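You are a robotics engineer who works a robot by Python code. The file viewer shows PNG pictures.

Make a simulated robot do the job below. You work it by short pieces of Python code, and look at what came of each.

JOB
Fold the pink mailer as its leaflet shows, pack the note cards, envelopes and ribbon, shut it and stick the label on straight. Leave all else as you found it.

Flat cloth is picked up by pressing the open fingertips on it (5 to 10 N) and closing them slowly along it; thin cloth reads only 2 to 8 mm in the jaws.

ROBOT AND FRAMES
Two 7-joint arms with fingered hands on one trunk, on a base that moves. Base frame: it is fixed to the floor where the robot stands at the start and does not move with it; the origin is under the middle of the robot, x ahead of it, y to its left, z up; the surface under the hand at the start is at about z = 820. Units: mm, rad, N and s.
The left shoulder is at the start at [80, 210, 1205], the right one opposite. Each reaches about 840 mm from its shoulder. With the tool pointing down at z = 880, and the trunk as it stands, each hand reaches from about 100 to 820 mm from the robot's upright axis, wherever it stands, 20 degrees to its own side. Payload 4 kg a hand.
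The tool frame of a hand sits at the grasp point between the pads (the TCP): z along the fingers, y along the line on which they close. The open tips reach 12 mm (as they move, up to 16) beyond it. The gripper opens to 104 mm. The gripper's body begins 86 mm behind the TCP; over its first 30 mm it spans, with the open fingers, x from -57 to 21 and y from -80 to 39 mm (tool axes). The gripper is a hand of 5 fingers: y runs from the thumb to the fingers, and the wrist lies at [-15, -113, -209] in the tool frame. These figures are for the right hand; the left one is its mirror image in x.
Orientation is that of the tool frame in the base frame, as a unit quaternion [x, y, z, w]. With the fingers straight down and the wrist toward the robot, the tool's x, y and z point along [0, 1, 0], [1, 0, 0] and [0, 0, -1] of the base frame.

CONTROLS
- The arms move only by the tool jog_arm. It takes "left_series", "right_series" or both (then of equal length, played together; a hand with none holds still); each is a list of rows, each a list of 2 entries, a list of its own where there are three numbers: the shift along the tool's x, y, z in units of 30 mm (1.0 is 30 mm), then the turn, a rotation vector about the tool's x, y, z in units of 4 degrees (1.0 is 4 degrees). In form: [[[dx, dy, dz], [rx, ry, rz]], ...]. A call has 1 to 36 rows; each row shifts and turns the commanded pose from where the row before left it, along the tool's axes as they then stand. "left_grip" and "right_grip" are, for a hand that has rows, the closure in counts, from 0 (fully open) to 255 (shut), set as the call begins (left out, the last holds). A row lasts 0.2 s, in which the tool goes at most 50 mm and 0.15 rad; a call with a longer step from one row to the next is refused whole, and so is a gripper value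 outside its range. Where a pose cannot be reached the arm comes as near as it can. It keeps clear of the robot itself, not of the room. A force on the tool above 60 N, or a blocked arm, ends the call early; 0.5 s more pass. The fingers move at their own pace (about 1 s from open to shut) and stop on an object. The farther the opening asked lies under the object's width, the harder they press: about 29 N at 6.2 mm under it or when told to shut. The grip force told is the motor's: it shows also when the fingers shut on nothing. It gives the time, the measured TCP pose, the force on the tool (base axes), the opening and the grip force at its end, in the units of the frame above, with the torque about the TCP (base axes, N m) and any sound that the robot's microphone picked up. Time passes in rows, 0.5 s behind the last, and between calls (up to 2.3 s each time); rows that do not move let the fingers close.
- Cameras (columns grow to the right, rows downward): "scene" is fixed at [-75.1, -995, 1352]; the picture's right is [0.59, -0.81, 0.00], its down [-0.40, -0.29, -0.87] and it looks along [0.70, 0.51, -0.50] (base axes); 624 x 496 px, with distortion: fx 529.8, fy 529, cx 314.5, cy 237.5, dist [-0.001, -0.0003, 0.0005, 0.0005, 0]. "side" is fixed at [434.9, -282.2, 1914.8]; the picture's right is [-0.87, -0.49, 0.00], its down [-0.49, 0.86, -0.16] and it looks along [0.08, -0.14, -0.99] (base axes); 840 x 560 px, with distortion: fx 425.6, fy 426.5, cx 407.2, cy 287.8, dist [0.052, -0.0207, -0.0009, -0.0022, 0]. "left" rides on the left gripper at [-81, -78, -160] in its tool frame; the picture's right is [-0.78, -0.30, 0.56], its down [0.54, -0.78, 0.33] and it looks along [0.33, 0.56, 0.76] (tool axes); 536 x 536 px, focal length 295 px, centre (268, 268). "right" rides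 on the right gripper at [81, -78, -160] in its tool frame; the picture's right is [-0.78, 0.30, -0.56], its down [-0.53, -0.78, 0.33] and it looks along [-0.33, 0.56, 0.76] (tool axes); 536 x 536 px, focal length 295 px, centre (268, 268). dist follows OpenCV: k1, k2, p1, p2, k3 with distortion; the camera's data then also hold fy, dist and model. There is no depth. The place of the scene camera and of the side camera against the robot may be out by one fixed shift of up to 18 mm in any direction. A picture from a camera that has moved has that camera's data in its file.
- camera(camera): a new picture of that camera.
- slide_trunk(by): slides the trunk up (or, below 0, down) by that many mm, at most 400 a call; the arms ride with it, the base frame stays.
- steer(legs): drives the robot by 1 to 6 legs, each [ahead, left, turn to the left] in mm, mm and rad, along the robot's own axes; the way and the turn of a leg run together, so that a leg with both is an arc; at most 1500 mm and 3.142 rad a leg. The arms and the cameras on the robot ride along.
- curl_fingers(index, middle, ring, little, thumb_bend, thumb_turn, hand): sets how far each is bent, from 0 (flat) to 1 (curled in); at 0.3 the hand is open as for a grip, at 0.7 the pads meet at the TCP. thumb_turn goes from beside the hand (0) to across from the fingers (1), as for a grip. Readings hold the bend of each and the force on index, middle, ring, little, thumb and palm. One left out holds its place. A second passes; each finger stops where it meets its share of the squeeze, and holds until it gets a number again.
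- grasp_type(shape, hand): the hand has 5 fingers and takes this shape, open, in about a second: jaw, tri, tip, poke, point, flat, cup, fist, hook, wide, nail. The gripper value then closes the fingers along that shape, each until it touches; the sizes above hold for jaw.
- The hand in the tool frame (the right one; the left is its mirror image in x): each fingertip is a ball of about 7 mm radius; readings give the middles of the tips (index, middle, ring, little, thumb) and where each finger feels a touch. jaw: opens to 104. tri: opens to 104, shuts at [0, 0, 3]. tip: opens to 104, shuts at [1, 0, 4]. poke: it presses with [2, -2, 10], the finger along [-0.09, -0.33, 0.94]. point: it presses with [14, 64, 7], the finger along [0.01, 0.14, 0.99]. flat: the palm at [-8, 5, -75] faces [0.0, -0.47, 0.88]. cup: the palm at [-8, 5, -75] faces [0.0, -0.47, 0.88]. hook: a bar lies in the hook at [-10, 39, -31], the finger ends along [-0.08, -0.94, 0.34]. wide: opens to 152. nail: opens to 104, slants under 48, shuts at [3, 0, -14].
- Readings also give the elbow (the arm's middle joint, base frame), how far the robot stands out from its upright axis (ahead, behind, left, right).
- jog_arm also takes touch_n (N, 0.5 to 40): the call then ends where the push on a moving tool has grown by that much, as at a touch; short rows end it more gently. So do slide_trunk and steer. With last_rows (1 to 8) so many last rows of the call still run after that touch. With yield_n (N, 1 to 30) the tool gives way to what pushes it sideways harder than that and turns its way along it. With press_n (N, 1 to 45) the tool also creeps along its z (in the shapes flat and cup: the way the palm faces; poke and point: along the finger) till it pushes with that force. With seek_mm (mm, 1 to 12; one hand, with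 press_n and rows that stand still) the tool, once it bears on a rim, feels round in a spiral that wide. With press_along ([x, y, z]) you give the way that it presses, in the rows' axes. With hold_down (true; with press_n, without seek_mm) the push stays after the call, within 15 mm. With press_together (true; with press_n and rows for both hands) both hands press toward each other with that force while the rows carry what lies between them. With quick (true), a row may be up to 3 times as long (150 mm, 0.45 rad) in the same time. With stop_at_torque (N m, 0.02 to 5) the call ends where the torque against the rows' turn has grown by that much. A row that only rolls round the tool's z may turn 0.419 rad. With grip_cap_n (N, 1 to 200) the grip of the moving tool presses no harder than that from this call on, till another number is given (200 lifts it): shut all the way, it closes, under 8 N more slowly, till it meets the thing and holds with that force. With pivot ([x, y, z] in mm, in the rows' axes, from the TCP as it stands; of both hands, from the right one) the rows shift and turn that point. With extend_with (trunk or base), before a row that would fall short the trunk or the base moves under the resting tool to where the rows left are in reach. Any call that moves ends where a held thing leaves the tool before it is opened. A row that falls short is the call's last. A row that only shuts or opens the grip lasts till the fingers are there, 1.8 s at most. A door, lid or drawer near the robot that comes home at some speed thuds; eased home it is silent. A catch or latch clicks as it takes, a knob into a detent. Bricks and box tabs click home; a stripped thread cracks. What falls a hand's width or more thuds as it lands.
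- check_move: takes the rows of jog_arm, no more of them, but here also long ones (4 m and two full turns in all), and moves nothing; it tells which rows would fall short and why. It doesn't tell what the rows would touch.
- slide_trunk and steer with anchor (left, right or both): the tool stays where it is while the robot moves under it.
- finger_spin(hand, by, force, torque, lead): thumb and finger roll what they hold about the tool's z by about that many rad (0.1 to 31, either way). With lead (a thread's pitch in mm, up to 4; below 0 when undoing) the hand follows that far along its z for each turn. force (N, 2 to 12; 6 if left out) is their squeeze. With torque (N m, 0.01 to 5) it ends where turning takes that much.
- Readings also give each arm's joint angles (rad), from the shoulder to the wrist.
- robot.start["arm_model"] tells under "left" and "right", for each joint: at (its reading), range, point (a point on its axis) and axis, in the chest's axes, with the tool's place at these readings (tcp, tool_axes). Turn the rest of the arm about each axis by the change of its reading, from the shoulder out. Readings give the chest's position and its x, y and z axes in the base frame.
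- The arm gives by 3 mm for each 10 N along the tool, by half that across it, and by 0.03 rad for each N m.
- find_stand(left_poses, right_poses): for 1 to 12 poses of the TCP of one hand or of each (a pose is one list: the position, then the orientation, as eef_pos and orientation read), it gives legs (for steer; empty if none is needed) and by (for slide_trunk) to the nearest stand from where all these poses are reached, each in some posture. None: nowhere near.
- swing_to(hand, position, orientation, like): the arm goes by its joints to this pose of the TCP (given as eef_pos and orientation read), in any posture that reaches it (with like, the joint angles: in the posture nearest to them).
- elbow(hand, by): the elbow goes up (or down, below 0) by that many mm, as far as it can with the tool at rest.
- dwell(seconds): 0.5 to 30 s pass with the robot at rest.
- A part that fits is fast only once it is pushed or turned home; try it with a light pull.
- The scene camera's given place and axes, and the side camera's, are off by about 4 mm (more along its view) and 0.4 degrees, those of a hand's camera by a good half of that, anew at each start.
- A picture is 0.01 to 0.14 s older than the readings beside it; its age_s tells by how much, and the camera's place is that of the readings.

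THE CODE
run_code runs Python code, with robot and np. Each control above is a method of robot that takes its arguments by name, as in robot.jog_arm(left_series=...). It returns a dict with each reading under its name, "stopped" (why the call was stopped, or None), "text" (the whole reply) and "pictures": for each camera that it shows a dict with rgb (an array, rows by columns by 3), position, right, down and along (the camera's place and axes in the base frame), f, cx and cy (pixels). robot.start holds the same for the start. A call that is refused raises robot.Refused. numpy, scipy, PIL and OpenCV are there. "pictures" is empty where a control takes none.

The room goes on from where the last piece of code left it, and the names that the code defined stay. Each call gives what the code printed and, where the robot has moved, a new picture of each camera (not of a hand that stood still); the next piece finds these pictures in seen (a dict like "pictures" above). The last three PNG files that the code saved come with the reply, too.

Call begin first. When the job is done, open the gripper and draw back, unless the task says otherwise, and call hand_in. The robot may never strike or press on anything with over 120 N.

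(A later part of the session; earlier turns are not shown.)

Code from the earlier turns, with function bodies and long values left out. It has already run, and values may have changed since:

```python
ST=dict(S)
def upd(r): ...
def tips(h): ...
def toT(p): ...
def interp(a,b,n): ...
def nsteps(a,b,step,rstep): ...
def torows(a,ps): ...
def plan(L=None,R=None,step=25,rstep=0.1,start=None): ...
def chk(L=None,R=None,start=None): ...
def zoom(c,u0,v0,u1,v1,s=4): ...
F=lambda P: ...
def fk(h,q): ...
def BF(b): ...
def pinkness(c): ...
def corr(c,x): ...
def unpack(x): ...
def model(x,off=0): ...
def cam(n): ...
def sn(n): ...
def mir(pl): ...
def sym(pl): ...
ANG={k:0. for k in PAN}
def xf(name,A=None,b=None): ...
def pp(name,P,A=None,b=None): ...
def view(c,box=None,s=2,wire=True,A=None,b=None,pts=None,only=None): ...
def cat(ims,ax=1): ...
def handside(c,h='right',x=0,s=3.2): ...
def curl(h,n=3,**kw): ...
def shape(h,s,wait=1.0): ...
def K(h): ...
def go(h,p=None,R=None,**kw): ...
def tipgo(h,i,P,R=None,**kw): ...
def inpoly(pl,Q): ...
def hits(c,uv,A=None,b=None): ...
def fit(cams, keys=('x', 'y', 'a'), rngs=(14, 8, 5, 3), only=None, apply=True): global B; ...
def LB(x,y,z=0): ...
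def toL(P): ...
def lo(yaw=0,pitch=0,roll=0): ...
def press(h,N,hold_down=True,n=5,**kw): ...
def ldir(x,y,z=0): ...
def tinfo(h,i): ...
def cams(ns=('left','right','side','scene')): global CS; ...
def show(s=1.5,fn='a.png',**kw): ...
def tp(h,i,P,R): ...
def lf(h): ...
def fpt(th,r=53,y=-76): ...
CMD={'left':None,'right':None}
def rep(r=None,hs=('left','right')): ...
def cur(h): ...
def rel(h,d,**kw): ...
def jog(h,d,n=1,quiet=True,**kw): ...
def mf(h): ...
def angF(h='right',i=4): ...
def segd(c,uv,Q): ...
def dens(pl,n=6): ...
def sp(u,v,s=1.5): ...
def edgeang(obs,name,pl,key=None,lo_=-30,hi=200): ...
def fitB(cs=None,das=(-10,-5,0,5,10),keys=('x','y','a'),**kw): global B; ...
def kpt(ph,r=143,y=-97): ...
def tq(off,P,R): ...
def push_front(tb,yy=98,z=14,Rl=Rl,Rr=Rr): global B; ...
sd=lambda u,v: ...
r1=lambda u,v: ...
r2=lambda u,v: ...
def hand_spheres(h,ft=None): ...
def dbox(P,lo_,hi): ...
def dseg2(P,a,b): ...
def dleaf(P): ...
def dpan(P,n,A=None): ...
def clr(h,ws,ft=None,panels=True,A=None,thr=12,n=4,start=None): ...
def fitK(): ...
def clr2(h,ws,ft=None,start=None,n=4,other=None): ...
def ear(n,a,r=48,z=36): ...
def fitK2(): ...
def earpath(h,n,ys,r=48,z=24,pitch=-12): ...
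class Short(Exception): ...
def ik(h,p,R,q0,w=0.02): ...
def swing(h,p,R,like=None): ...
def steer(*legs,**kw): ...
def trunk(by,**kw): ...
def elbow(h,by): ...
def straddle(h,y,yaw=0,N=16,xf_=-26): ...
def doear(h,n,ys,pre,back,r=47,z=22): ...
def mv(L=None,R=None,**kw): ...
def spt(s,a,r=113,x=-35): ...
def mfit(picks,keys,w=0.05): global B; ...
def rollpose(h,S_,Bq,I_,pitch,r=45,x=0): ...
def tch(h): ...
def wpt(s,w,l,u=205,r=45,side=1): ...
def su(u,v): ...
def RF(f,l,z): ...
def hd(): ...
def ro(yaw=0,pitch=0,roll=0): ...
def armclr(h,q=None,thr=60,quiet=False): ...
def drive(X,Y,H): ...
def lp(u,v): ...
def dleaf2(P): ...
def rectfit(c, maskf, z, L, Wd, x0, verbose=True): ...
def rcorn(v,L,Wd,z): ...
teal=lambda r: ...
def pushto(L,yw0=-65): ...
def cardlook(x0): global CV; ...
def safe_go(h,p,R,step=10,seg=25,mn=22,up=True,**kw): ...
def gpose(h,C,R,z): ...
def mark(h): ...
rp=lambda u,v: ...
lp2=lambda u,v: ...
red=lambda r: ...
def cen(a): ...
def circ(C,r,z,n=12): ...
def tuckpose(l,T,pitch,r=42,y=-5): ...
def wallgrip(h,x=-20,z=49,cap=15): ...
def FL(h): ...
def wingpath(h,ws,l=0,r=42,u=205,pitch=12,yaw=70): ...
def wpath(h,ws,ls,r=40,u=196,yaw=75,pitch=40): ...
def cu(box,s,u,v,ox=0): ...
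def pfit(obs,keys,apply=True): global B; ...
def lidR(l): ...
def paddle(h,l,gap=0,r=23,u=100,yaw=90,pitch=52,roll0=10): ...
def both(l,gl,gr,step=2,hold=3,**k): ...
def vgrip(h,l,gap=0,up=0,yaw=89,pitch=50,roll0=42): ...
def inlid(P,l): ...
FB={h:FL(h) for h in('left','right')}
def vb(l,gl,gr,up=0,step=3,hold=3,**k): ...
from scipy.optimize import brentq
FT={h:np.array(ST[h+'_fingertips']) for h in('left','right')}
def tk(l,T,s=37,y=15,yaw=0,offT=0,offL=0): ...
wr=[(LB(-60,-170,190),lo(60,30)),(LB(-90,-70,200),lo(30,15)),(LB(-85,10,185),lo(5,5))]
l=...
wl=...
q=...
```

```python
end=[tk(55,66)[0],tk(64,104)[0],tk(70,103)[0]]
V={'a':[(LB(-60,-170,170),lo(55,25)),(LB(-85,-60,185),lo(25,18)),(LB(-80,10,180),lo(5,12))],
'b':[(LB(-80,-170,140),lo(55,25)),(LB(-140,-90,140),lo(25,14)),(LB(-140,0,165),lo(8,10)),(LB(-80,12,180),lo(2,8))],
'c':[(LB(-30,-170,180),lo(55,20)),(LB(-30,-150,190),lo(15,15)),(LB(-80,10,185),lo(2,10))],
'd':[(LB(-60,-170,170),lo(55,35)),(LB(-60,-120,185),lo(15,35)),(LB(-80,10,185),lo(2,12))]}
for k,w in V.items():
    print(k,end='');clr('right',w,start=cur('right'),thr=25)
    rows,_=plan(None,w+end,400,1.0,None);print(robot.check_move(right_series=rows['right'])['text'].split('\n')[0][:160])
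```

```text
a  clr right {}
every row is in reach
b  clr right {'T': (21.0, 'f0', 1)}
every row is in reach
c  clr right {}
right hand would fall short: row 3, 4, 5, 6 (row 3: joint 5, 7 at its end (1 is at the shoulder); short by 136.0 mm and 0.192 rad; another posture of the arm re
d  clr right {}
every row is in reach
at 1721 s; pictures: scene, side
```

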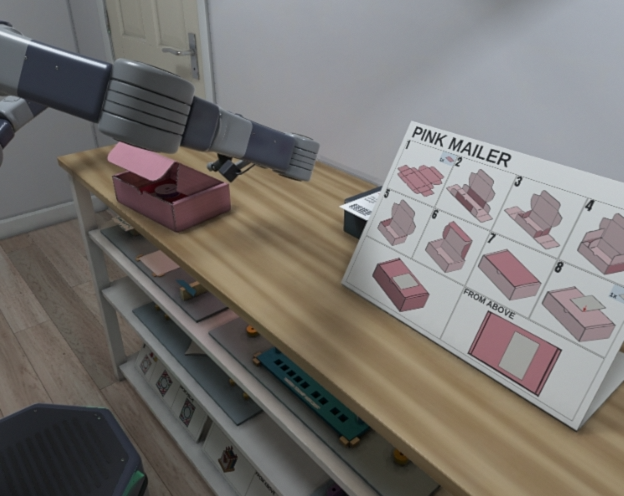

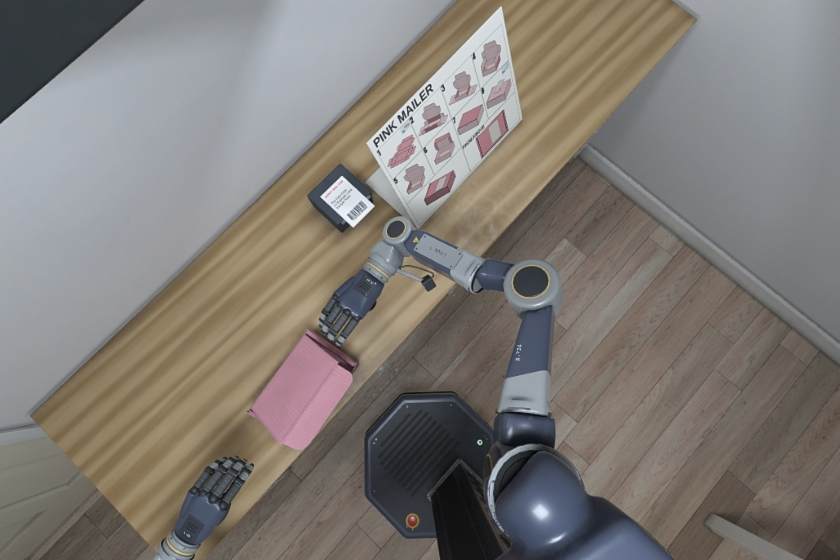

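```python
for w in V['d']:
    r=go('right',*w,step=10,rstep=0.06,quiet=True);print(ST['right_joint angles'])
r=mv(L=wl[:4],step=10,quiet=True,hold=2);rep(r)
cams()
fit([CS['left'],CS['right'],CS['side']],keys=('x','y','a','lid','T'),only=['SR','F','K','SL','T','lid'],apply=False)
show(1.5,'a.png')
```

```text
[1.395, 1.522, -2.103, 1.789, -0.014, 0.627, 1.133]
[1.614, 1.012, -2.176, 2.328, -0.157, -0.567, 1.005]
[0.311, 0.625, -1.363, 2.231, -0.082, -1.831, 0.951]
  left p [197.3  73.6  47.1] ypr [-81.   20.   -0.2] F [-0.1 -0.   1.1] w 4.1 ff [0.0, 0.1, 0.1, 0.0, 0.0, 0.0]
  right p [ 16.7  42.1 183.8] ypr [10.8 12.1 -0.1] F [ 0.6  0.  -0.2] w 42.6 ff [0.0, 0.1, 0.0, 0.0, 0.1, 0.0]
fit {'x': 94.3, 'y': 44.2, 'a': 8.9, 'lid': 54.8, 'T': 61.2} med 0.78 {'SR': 13, 'K': 71, 'SL': 61, 'lid': 132, 'F': 11, 'T': 11}
at 1738 s; pictures: scene, right, left, side, a.png
```

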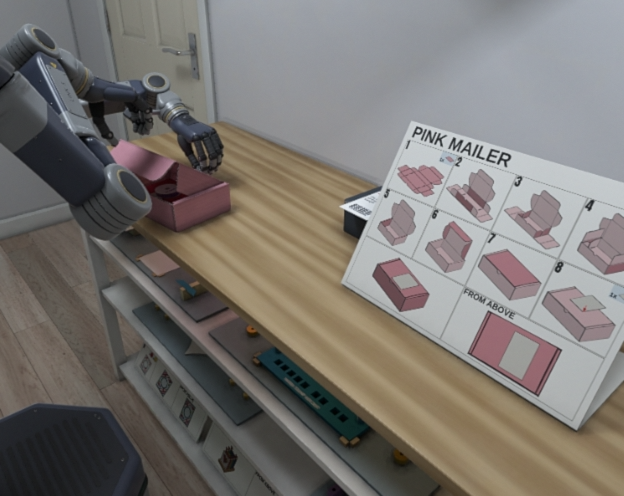

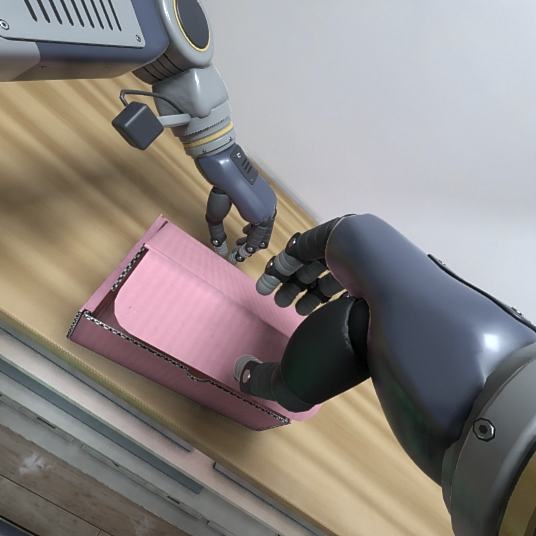

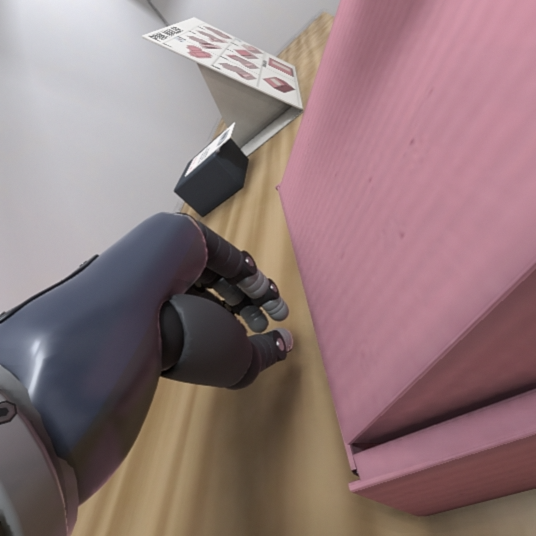

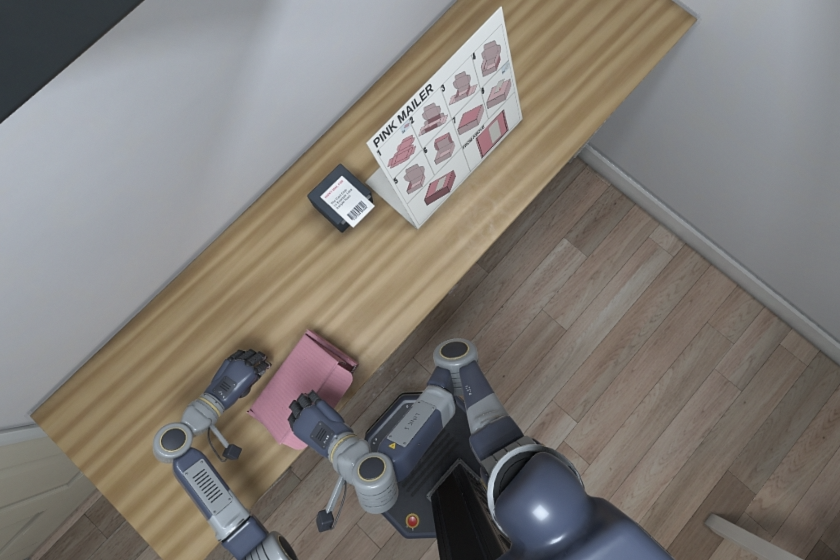

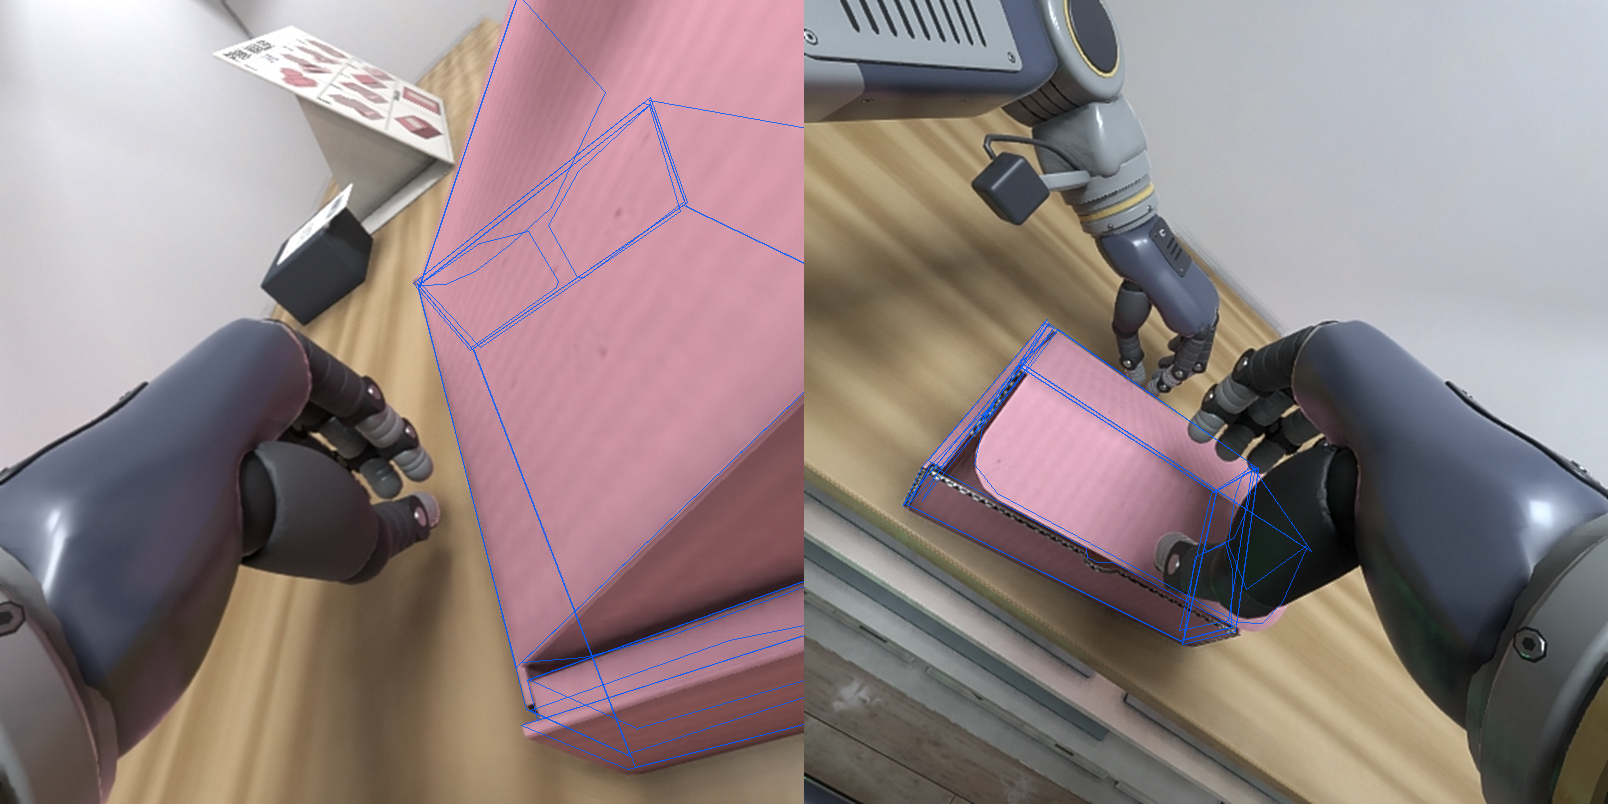

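```python
print(toT(ST['right_elbow']).round(0));elbow('right',110);CMD['right']=None
B=np.array([95.0,43.9,8.8])
go('left',LB(88,15,45),lo(-90,20),step=3,quiet=True,hold=3)
w,p=tk(55,66,s=35,offT=8,offL=8);go('right',*w,step=6,quiet=True,hold=4,touch_n=3)
FB={h:FL(h) for h in('left','right')};print(FB,ST['right_joint angles'],toT(ST['right_elbow']).round(0))
def tb(l,T,step=3,**k):
    k.setdefault('s',35);w,p=tk(l,T,**k)
    r=go('right',*w,step=step,rstep=0.03,quiet=True,hold=3,keep=True)
    fl,fr=FL('left')-FB['left'],FL('right')-FB['right']
    print(l,T,round(p),'R',fr.round(1),ST['right_finger forces'][:5],'L',fl.round(1),ST['left_finger forces'][:5],'th',toL(tips('right')[4]).round(1),'cmd',toL(w[0]+w[1]@FT['right'][4]).round(1),r['stopped'] or '')
    return fl,fr
tb(55,66,offT=3)
for l,T in((58,66),(61,67),(63,72),(63,80),(63,88)):
    fl,fr=tb(l,T)
    if np.linalg.norm(fr)>10: break
cams();ANG.update(lid=l,T=T)
cat([view(CS['right'],(0,200,340,500),s=2.8,only=['T','lid','F','BL','WL']),view(CS['left'],(236,0,536,536),s=1.6,only=['T','lid','K','BL','WL'])]).save('a.png')
```

```text
[-128. -238.  177.]
  elbow right [ -44. -275.  279.] [0.358, 1.079, -1.628, 2.229, 0.258, -1.787, 1.426]
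{'left': array([-0.1 ,  0.02, -0.1 ]), 'right': array([-0.1 ,  0.02, -0.2 ])} [0.365, 1.031, -1.696, 2.112, 0.173, -1.691, 1.447] [ -52. -275.  270.]
55 66 4 R [0.1 0.1 0. ] [0.0, 0.1, 0.0, 0.0, 0.0] L [0.1 0.1 0.1] [0.0, 0.0, 0.0, 0.0, 0.0] th [-79.1  15.4 138. ] cmd [-78.9  15.  137.3] 
58 66 9 R [ 0.2 -0.2  0.3] [0.0, 0.1, 0.0, 0.0, 0.0] L [ 0.   0.  -0.1] [0.0, 0.0, 0.0, 0.1, 0.0] th [-81.2  14.7 126.2] cmd [-80.8  15.  126.8] 
61 67 12 R [0.5 0.  1.4] [0.1, 1.0, 0.0, 0.0, 0.1] L [ 0.5 -0.1  0.3] [0.0, 0.1, 0.1, 0.0, 0.1] th [-84.2  13.8 117.3] cmd [-83.6  15.  118.1] 
63 72 17 R [-0.4  0.1  1.4] [0.0, 0.1, 0.0, 0.0, 1.1] L [ 0.4  0.2 -0.2] [0.1, 0.0, 0.0, 0.0, 0.0] th [-85.4  13.1 111.3] cmd [-83.9  15.  109.9] 
63 80 20 R [-1.1 -0.4  1.2] [0.1, 0.1, 0.0, 0.1, 1.6] L [ 0.1 -0.   0.2] [0.1, 0.1, 0.0, 0.0, 0.0] th [-84.2  15.  107.1] cmd [-80.9  15.  105.8] 
63 88 22 R [-1.2  0.4  1. ] [0.0, 0.0, 0.0, 0.0, 1.6] L [-0.1  0.1 -0.1] [0.4, 0.0, 0.1, 0.1, 0.0] th [-77.8  13.9 103.9] cmd [-77.5  15.  102.1]
at 1752 s; pictures: scene, right, left, side, a.png
```

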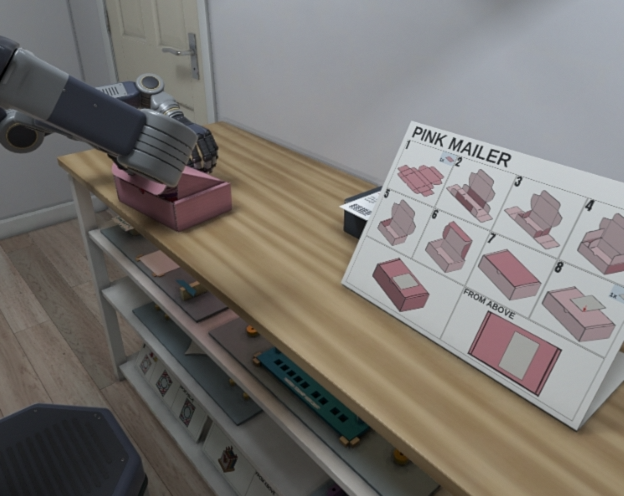

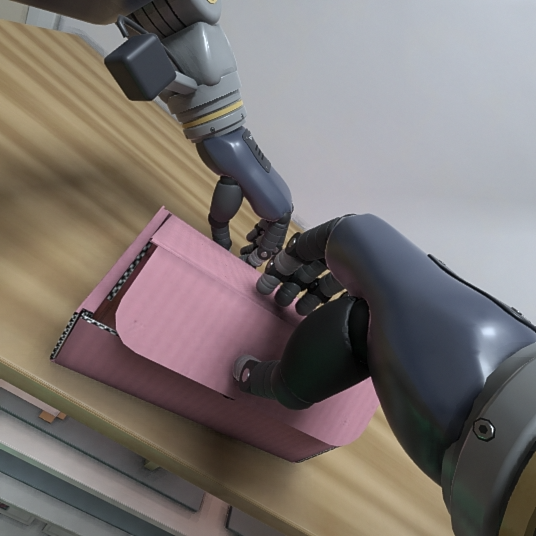

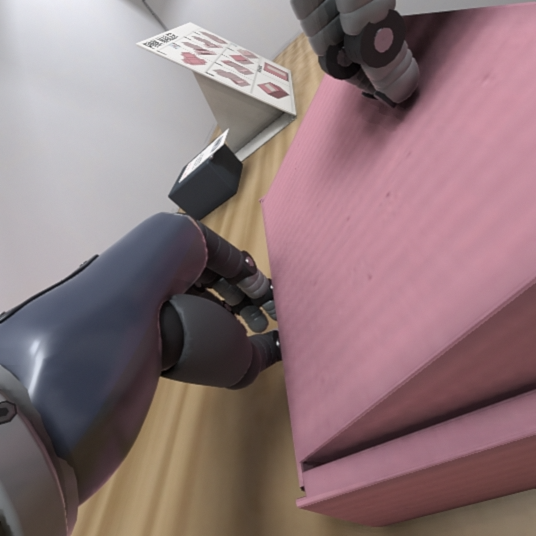

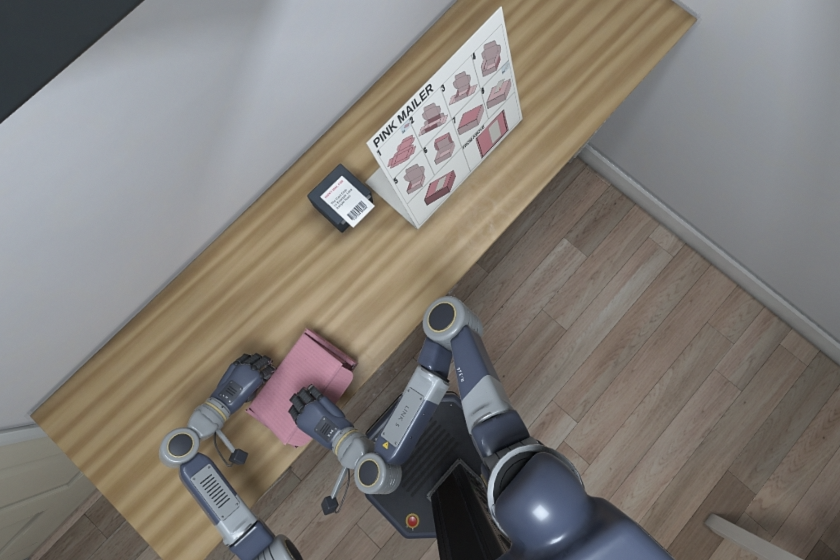

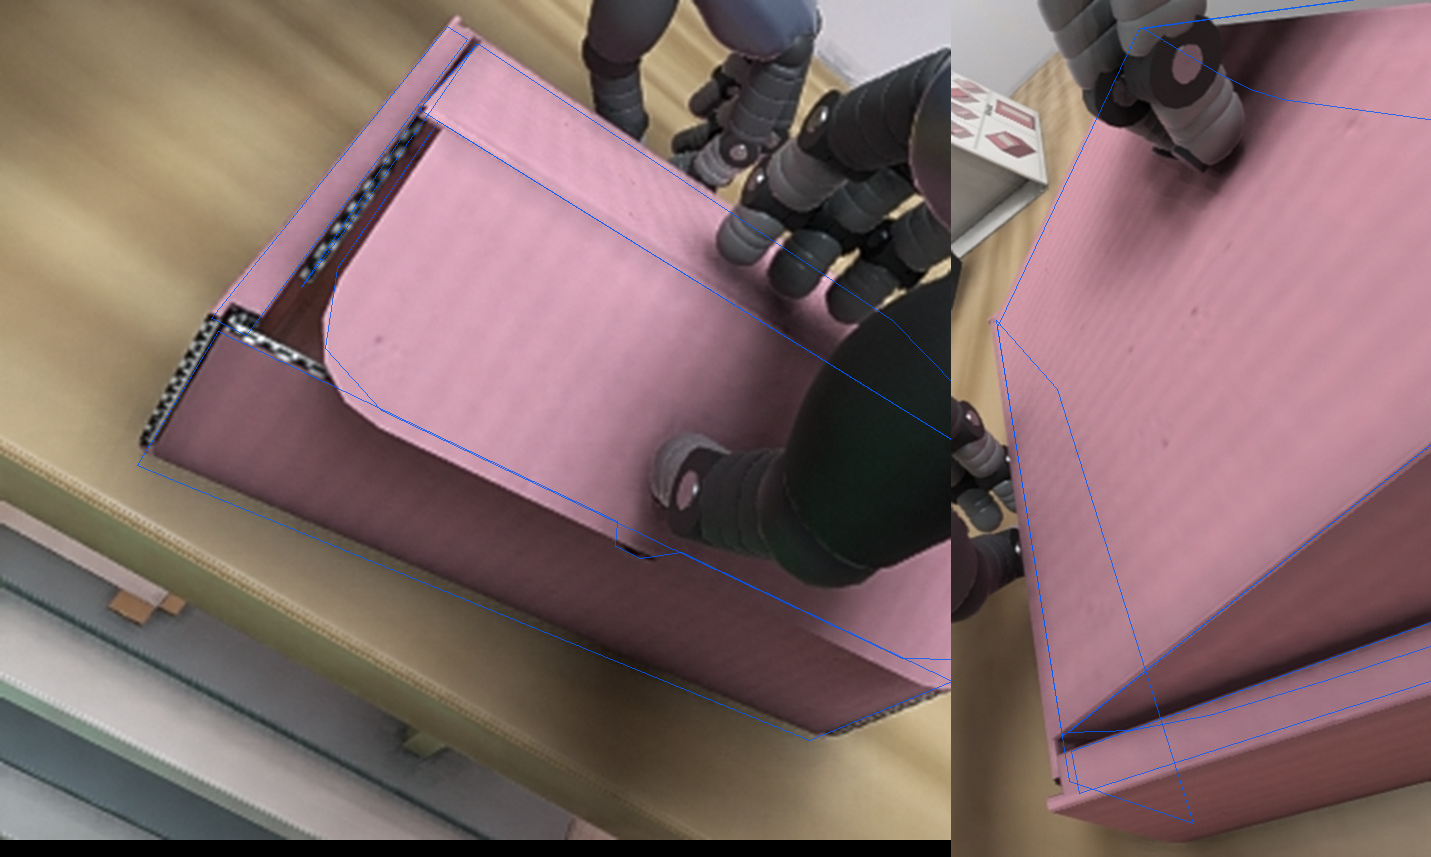

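```python
ANG.update(lid=64,T=82)
fit([CS['left'],CS['right'],CS['side']],keys=('x','y','a','lid'),only=['SR','F','K','SL','lid'])
for l,T in((62,88),(62,94),(62,100),(62,104)):
    fl,fr=tb(l,T)
    if np.linalg.norm(fr)>10: break
cams();ANG.update(lid=l+1,T=T-4)
fit([CS['left'],CS['right'],CS['side']],keys=('x','y','a','lid'),only=['SR','F','K','SL','lid'],apply=False)
cat([view(CS['right'],(0,200,340,500),s=2.8,only=['T','lid','F','BL','WL']),view(CS['scene'],(100,140,240,240),s=4.5,only=['T','lid','F'])]).save('a.png')
```

```text
fit {'x': 98.1, 'y': 45.1, 'a': 8.1, 'lid': 63.4} med 1.07 {'SR': 23, 'K': 52, 'SL': 53, 'lid': 97, 'F': 22}
62 88 21 R [-1.7 -0.2  1. ] [0.0, 0.0, 0.1, 0.1, 2.1] L [ 1.8 -0.5  0.4] [1.9, 0.0, 0.0, 0.0, 0.1] th [-79.2  14.4 105.9] cmd [-76.8  15.  104.8] 
62 94 23 R [-2.4 -0.3  1.6] [0.0, 0.0, 0.0, 0.0, 3.0] L [ 2.4 -1.   0.4] [2.5, 0.0, 0.0, 0.1, 0.0] th [-75.6  14.3 102.8] cmd [-74.   15.  102.3] 
62 100 23 R [-3.3  0.8  1.6] [0.1, 0.0, 0.1, 0.0, 3.6] L [ 2.5 -0.1 -0.2] [2.3, 0.0, 0.1, 0.1, 0.1] th [-72.5  14.5 102.5] cmd [-70.9  15.  100.2] 
62 104 23 R [-3.4  0.8  2.1] [0.1, 0.0, 0.1, 0.1, 3.6] L [ 1.8 -0.9  0.2] [3.1, 0.0, 0.1, 0.0, 0.0] th [-70.2  13.4 101.3] cmd [-68.7  15.   98.9] 
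fit {'x': 100.7, 'y': 45.2, 'a': 6.8, 'lid': 62.3} med 1.01 {'SR': 27, 'K': 58, 'SL': 64, 'lid': 98, 'F': 20}
at 1757 s; pictures: scene, right, side, a.png
```

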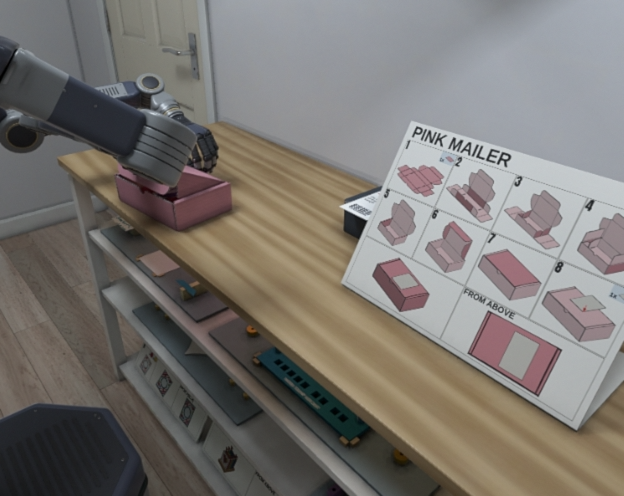

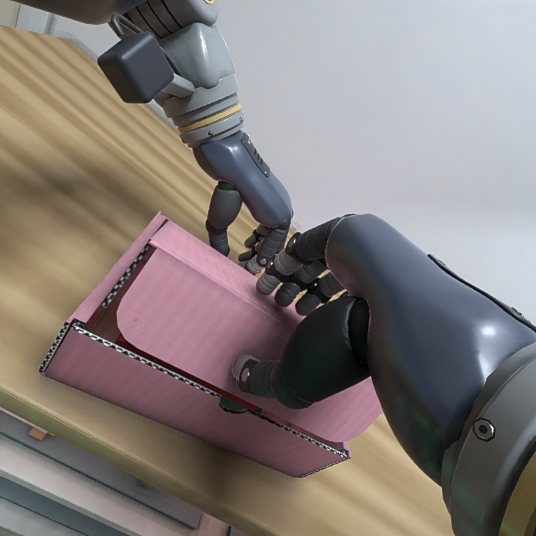

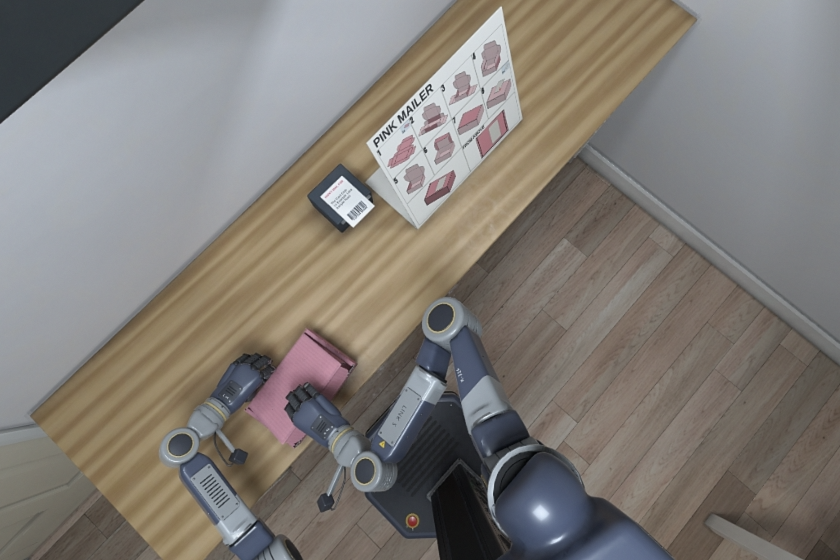

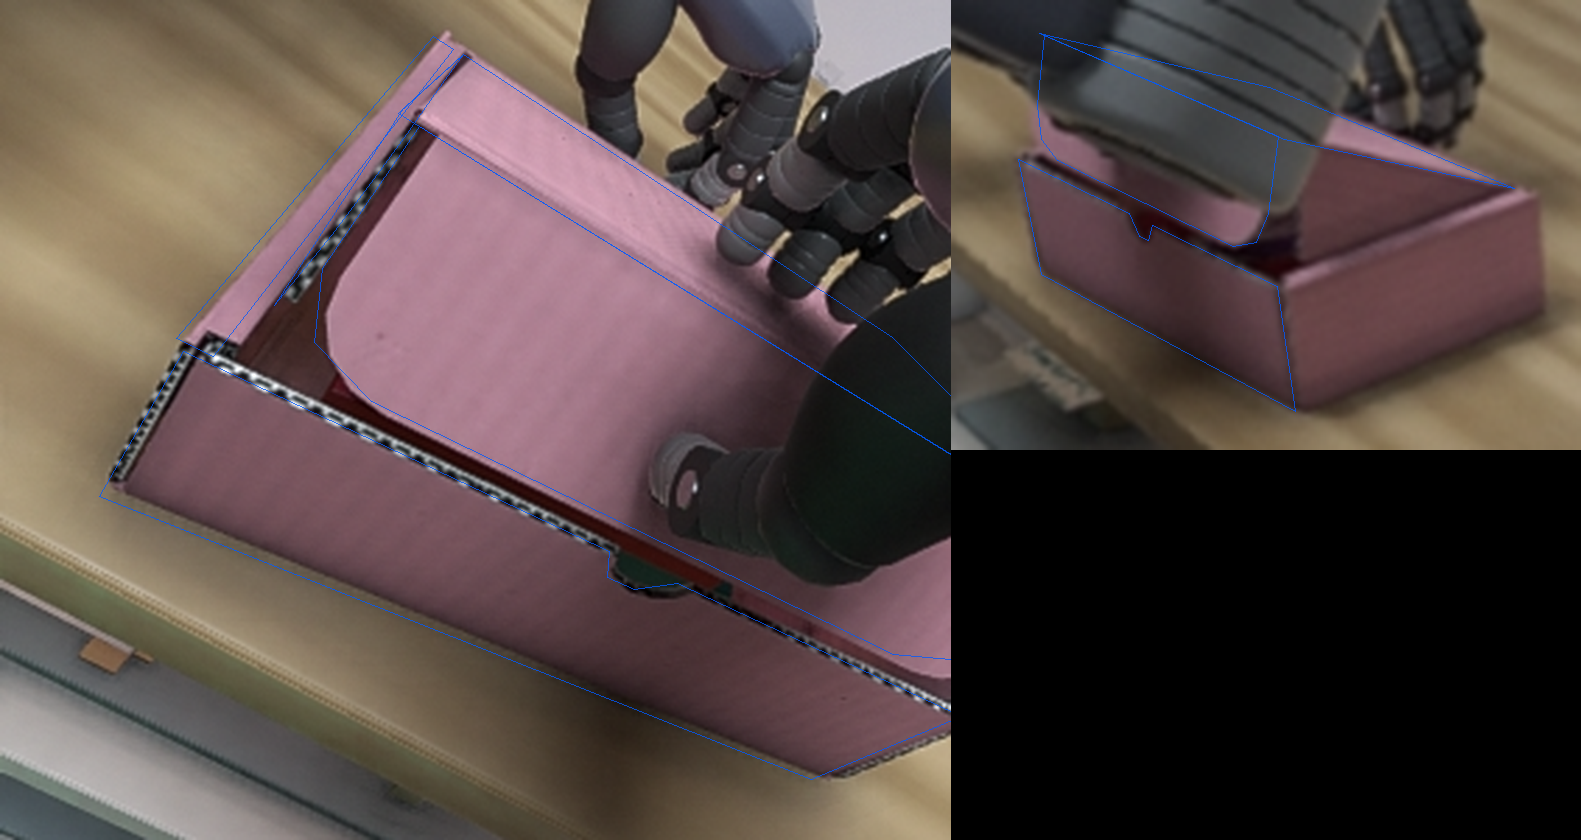

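```python
B=np.array([100.7,45.2,7.0])
for l,T in((62,104),(62.5,108),(64.5,108),(66.5,108)):
    fl,fr=tb(l,T)
    if np.linalg.norm(fr)>10: break
cams();ANG.update(lid=l,T=T-4)
fit([CS['left'],CS['right'],CS['side']],keys=('x','y','a','lid'),only=['SR','F','K','SL','lid'],apply=False)
cat([view(CS['right'],(0,200,420,520),s=2.4,wire=False),view(CS['scene'],(100,140,240,240),s=4.5,wire=False)]).save('a.png')
```

```text
62 104 23 R [-3.5  0.9  1.8] [0.0, 0.0, 0.0, 0.0, 3.7] L [ 3.2 -0.4 -0.1] [2.3, 0.0, 0.0, 0.0, 0.0] th [-69.8  14.3 101.5] cmd [-68.7  15.   98.9] 
62.5 108 24 R [-3.9  0.9  2.3] [0.0, 0.0, 0.1, 0.0, 4.4] L [ 4.  -0.7  0. ] [4.0, 0.1, 0.0, 0.1, 0.0] th [-67.9  13.4  98. ] cmd [-66.7  15.   96.6] 
64.5 108 26 R [-4.  -0.3  2.4] [0.1, 0.0, 0.0, 0.0, 4.2] L [ 3.9 -1.1  0.2] [3.9, 0.0, 0.0, 0.1, 0.0] th [-69.3  13.9  94.1] cmd [-67.7  15.   91.8] 
66.5 108 28 R [-3.4  0.4  1.9] [0.1, 0.0, 0.0, 0.0, 2.9] L [ 3.7 -0.9 -0.1] [4.0, 0.0, 0.0, 0.0, 0.1] th [-70.5  13.6  88.5] cmd [-68.6  15.   86.9] 
fit {'x': 101.2, 'y': 45.1, 'a': 7.0, 'lid': 66.1} med 0.71 {'K': 50, 'SL': 35, 'lid': 97, 'SR': 23, 'F': 11}
at 1762 s; pictures: scene, right, side, a.png
```

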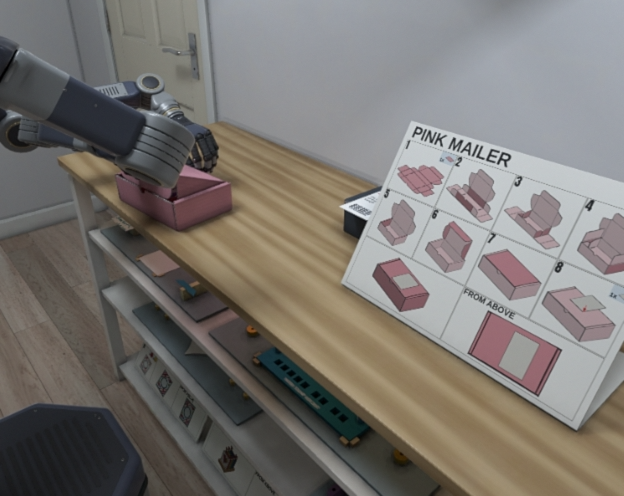

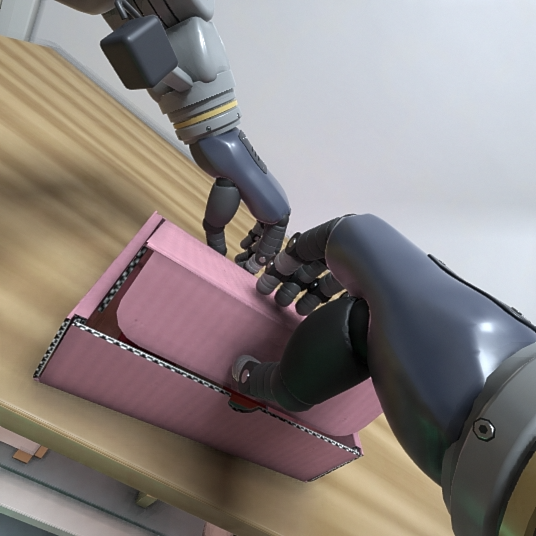

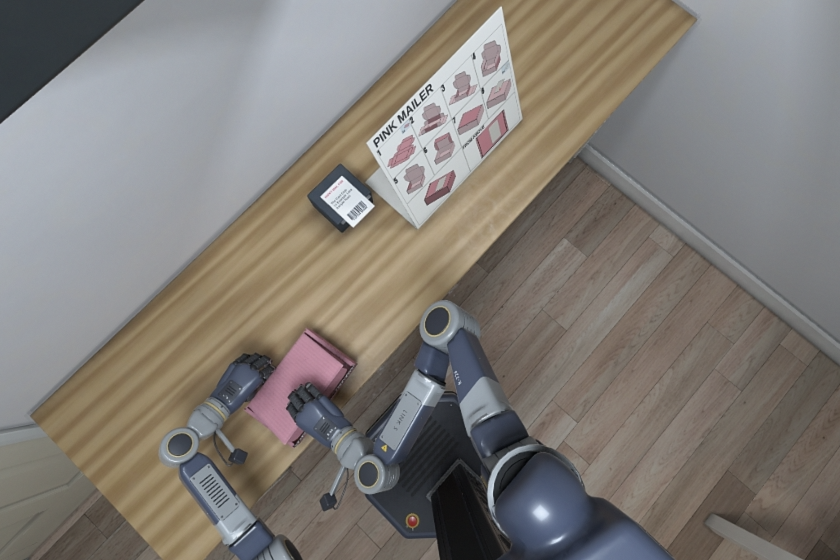

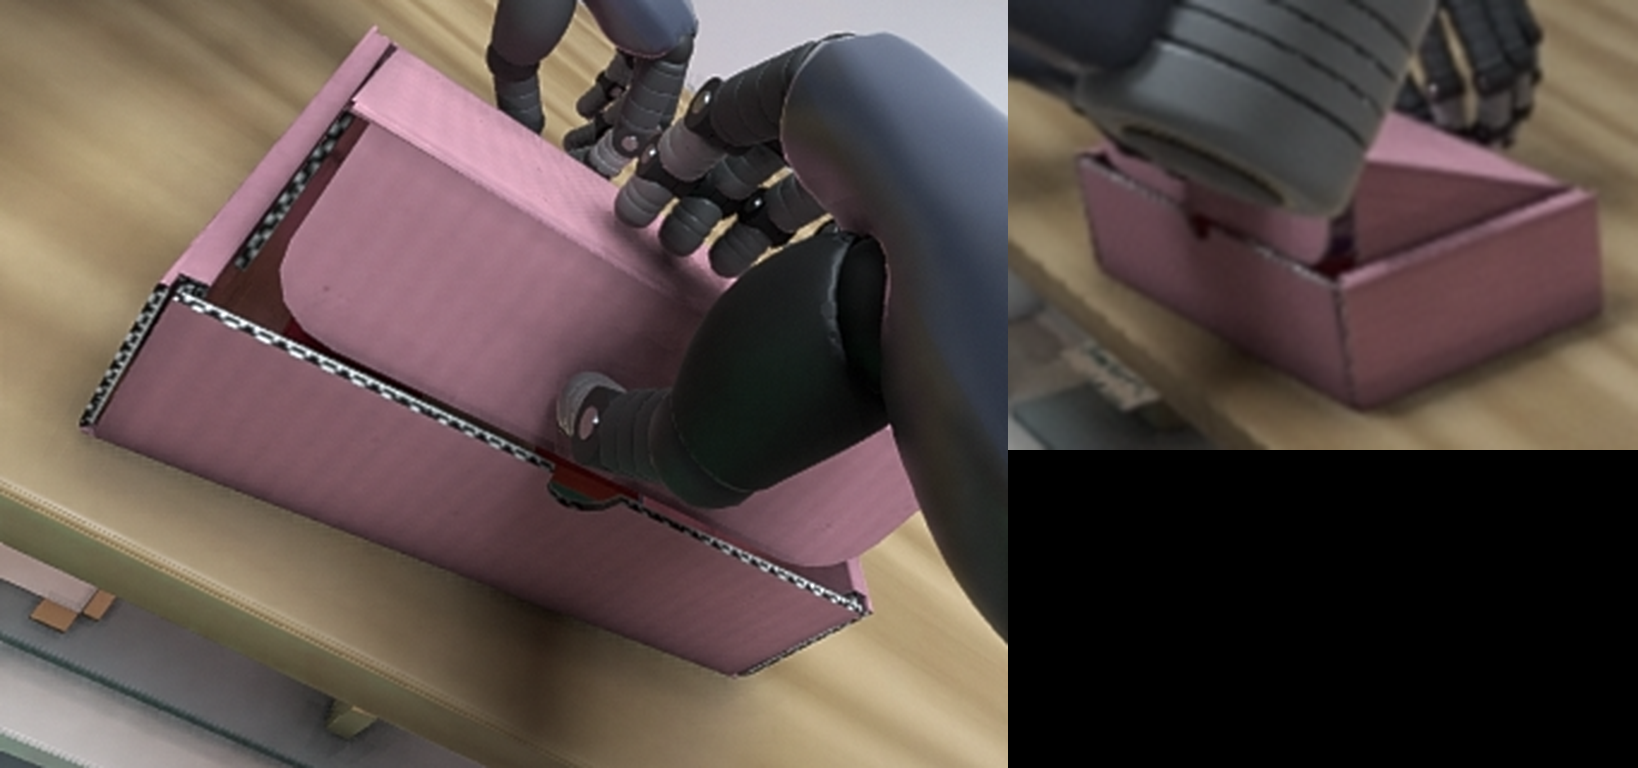

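```python
for l,T in((68,108),(69.5,108),(71,108)):
    fl,fr=tb(l,T,offL=-1.5)
    if np.linalg.norm(fr)>10: break
cams();ANG.update(lid=l,T=T-4)
fit([CS['left'],CS['right'],CS['side']],keys=('x','y','a','lid'),only=['SR','F','K','SL','lid'],apply=False)
cat([view(CS['right'],(0,200,420,520),s=2.4,wire=False),view(CS['scene'],(100,140,240,240),s=4.5,wire=False)]).save('a.png')
```

```text
68 108 27 R [-3.4  0.6  1.7] [0.0, 0.0, 0.1, 0.0, 3.5] L [ 3.7 -0.5  0.1] [2.5, 0.1, 0.0, 0.1, 0.0] th [-71.2  13.4  83.4] cmd [-69.1  15.   83.2] 
69.5 108 28 R [-3.7  0.4  2. ] [0.0, 0.0, 0.0, 0.0, 3.6] L [ 4.  -1.1  0. ] [4.3, 0.1, 0.0, 0.1, 0.0] th [-71.6  14.5  80.8] cmd [-69.5  15.   79.5] 
71 108 30 R [-3.   0.2  1.4] [0.2, 0.1, 0.0, 0.0, 3.3] L [ 3.1 -0.4  0. ] [3.5, 0.0, 0.0, 0.0, 0.1] th [-72.5  15.6  78.3] cmd [-69.9  15.   75.8] 
fit {'x': 100.7, 'y': 45.9, 'a': 7.0, 'lid': 70.1} med 1.21 {'K': 42, 'SL': 39, 'lid': 86, 'SR': 17, 'F': 4}
at 1766 s; pictures: scene, right, side, a.png
```

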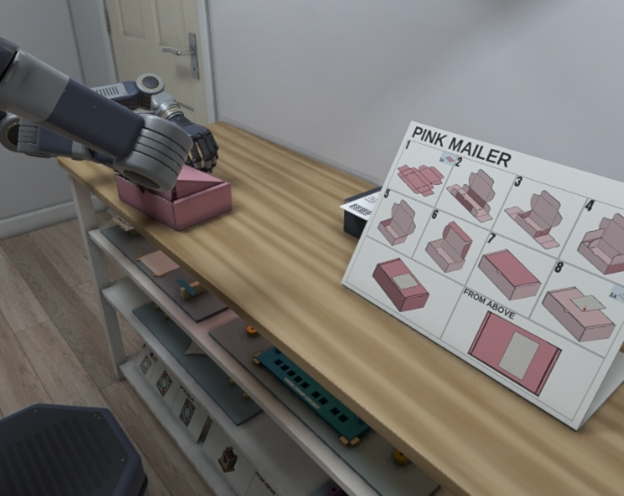

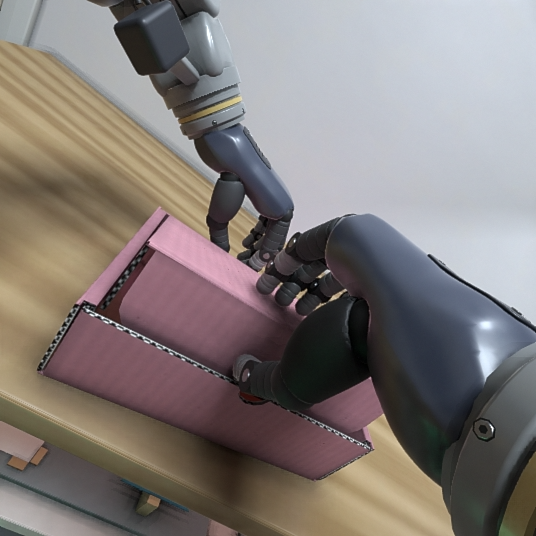

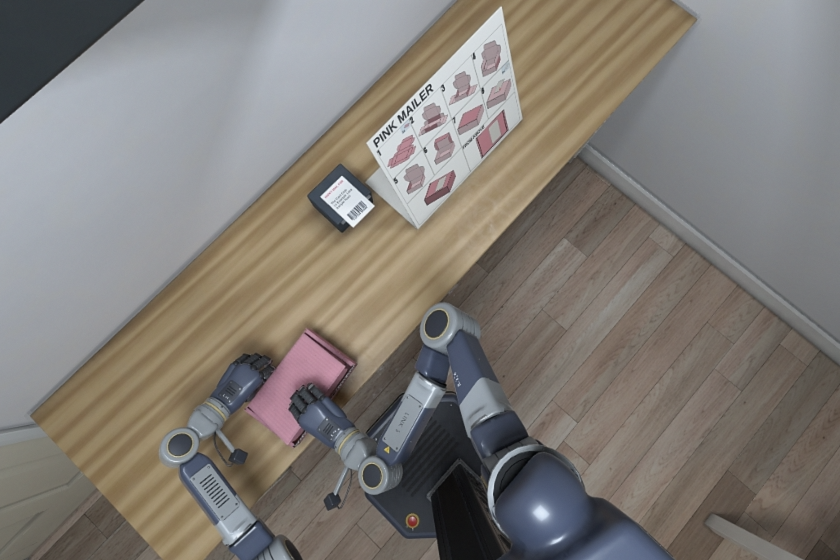

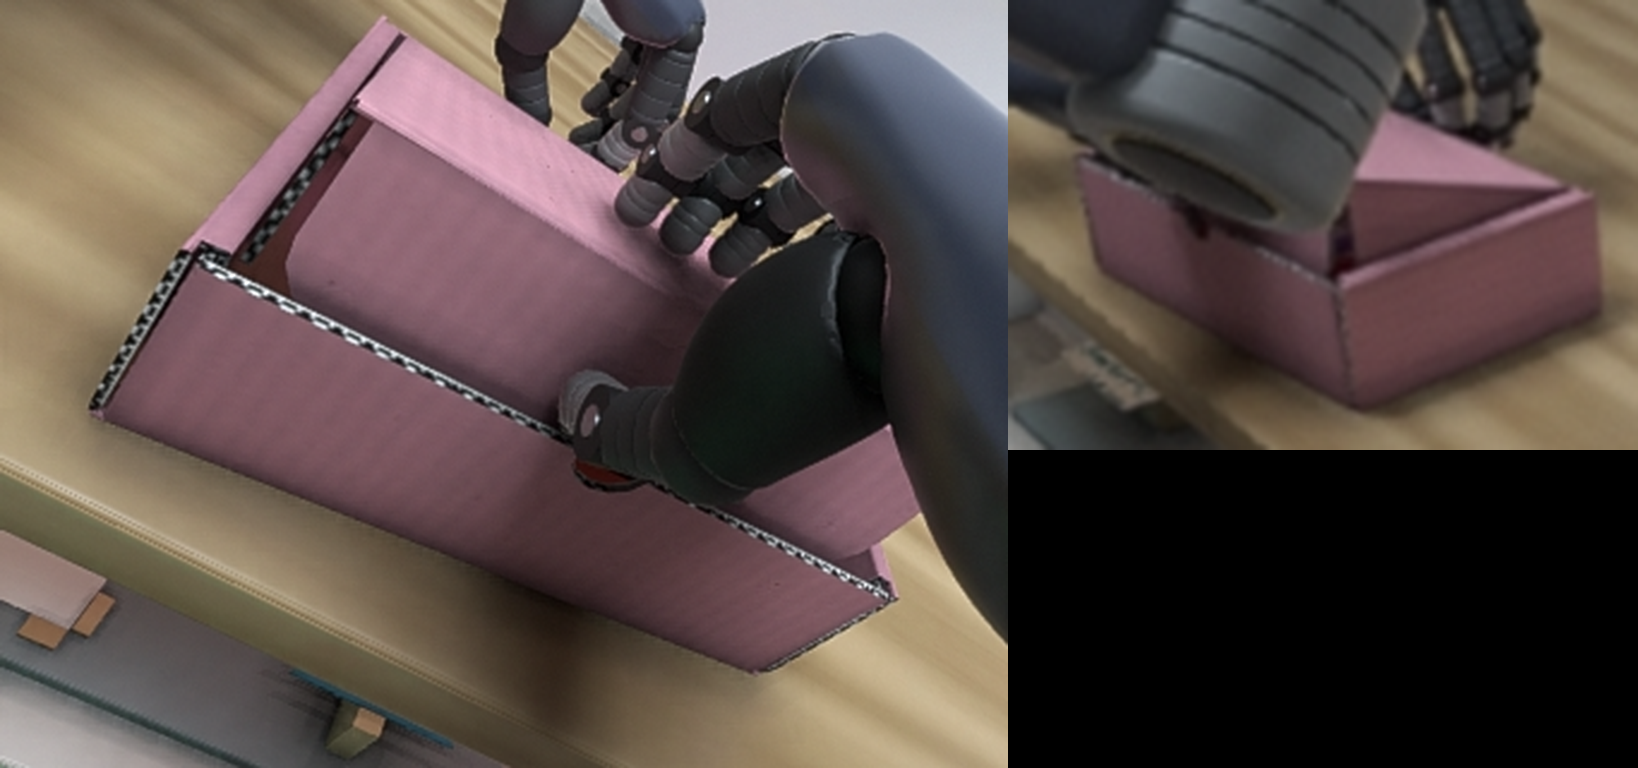

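```python
def lp(l,u=118,pitch=2,y=15,off=0):
    R_=lo(0,pitch);V_=(FT['right'][0]+FT['right'][1])/2
    return tq(V_,pp('lid',[135.4+u,y-2,-8.5-off],{'lid':l}),R_)
def lb(l,step=3,**k):
    w=lp(l,**k);r=go('right',*w,step=step,rstep=0.04,quiet=True,hold=3,keep=True)
    fl,fr=FL('left')-FB['left'],FL('right')-FB['right']
    print(l,'R',fr.round(1),ST['right_finger forces'][:5],'L',fl.round(1),'tips',toL(tips('right')[:2]).round(1).tolist(),r['stopped'] or '',[x for x in r['text'].split('\n') if 'ound' in x or 'click' in x])
    return fl,fr
print(inlid(tips('right'),70).round(1).tolist())
lb(71.5,u=108,pitch=22);lb(72,u=113,pitch=12);lb(73,u=118,pitch=3)
go('left',LB(100,15,45),lo(-90,20),step=4,quiet=True)
for l in(76,79,82,85,87,88.5,90):
    fl,fr=lb(l)
    if np.linalg.norm(fr)>9: break
cams();ANG.update(lid=l,T=92)
cat([view(CS['right'],(0,200,420,520),s=2.2,wire=False),view(CS['left'],(236,100,536,536),s=1.6,wire=False)]).save('a.png')
```

```text
[[101.9, 20.5, -7.7], [101.6, 3.1, -7.1], [103.6, -13.1, -9.9], [113.0, -27.4, -18.3], [140.4, 15.6, 36.8]]
71.5 R [0.4 0.1 0.9] [0.1, 0.1, 0.1, 0.0, 0.0] L [ 0.5 -0.4  0.1] tips [[-27.4, 19.1, 108.1], [-27.4, 1.7, 107.3]]  []
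72 R [ 1.5 -0.2  1.7] [0.0, 2.2, 0.0, 0.1, 0.1] L [ 0.2 -0.4  0. ] tips [[-31.7, 20.5, 109.8], [-31.7, 3.1, 109.2]]  []
73 R [1.  0.1 1.9] [0.1, 1.9, 0.0, 0.0, 0.1] L [0.  0.1 0.1] tips [[-37.9, 21.2, 109.2], [-38.4, 5.2, 107.8]]  []
76 R [0.3 0.8 2. ] [0.0, 2.3, 0.0, 0.1, 0.1] L [-0.  -0.1  0.2] tips [[-39.4, 20.8, 103.8], [-39.4, 4.2, 103.2]]  []
79 R [ 0.1 -0.   2. ] [0.0, 0.2, 0.0, 0.0, 0.0] L [ 0.1 -0.1 -0.3] tips [[-41.7, 20.4, 95.8], [-41.8, 3.8, 95.2]]  []
82 R [0.5 0.2 1.7] [0.0, 1.9, 0.0, 0.1, 0.0] L [ 0.1 -0.   0.2] tips [[-42.8, 19.7, 91.1], [-42.9, 3.1, 90.5]]  []
85 R [ 0.8 -0.   2.1] [1.5, 0.1, 0.0, 0.0, 0.0] L [0.1 0.1 0. ] tips [[-44.1, 20.2, 84.2], [-44.2, 3.3, 84.0]]  []
87 R [ 0.9 -0.3  1.6] [0.1, 1.5, 0.1, 0.0, 0.0] L [-0.1 -0.1  0.2] tips [[-46.6, 19.6, 81.3], [-43.9, 2.4, 81.5]]  []
88.5 R [ 0.4 -0.2  1.9] [0.1, 1.5, 0.0, 0.0, 0.0] L [ 0.6 -0.2  0. ] tips [[-44.5, 20.3, 76.2], [-44.8, 3.0, 76.8]]  []
90 R [0.7 0.  1.8] [0.0, 1.5, 0.0, 0.1, 0.0] L [ 0.5 -0.1  0.3] tips [[-46.1, 21.9, 74.5], [-46.4, 4.6, 75.1]]  []
at 1781 s; pictures: scene, right, left, side, a.png
```

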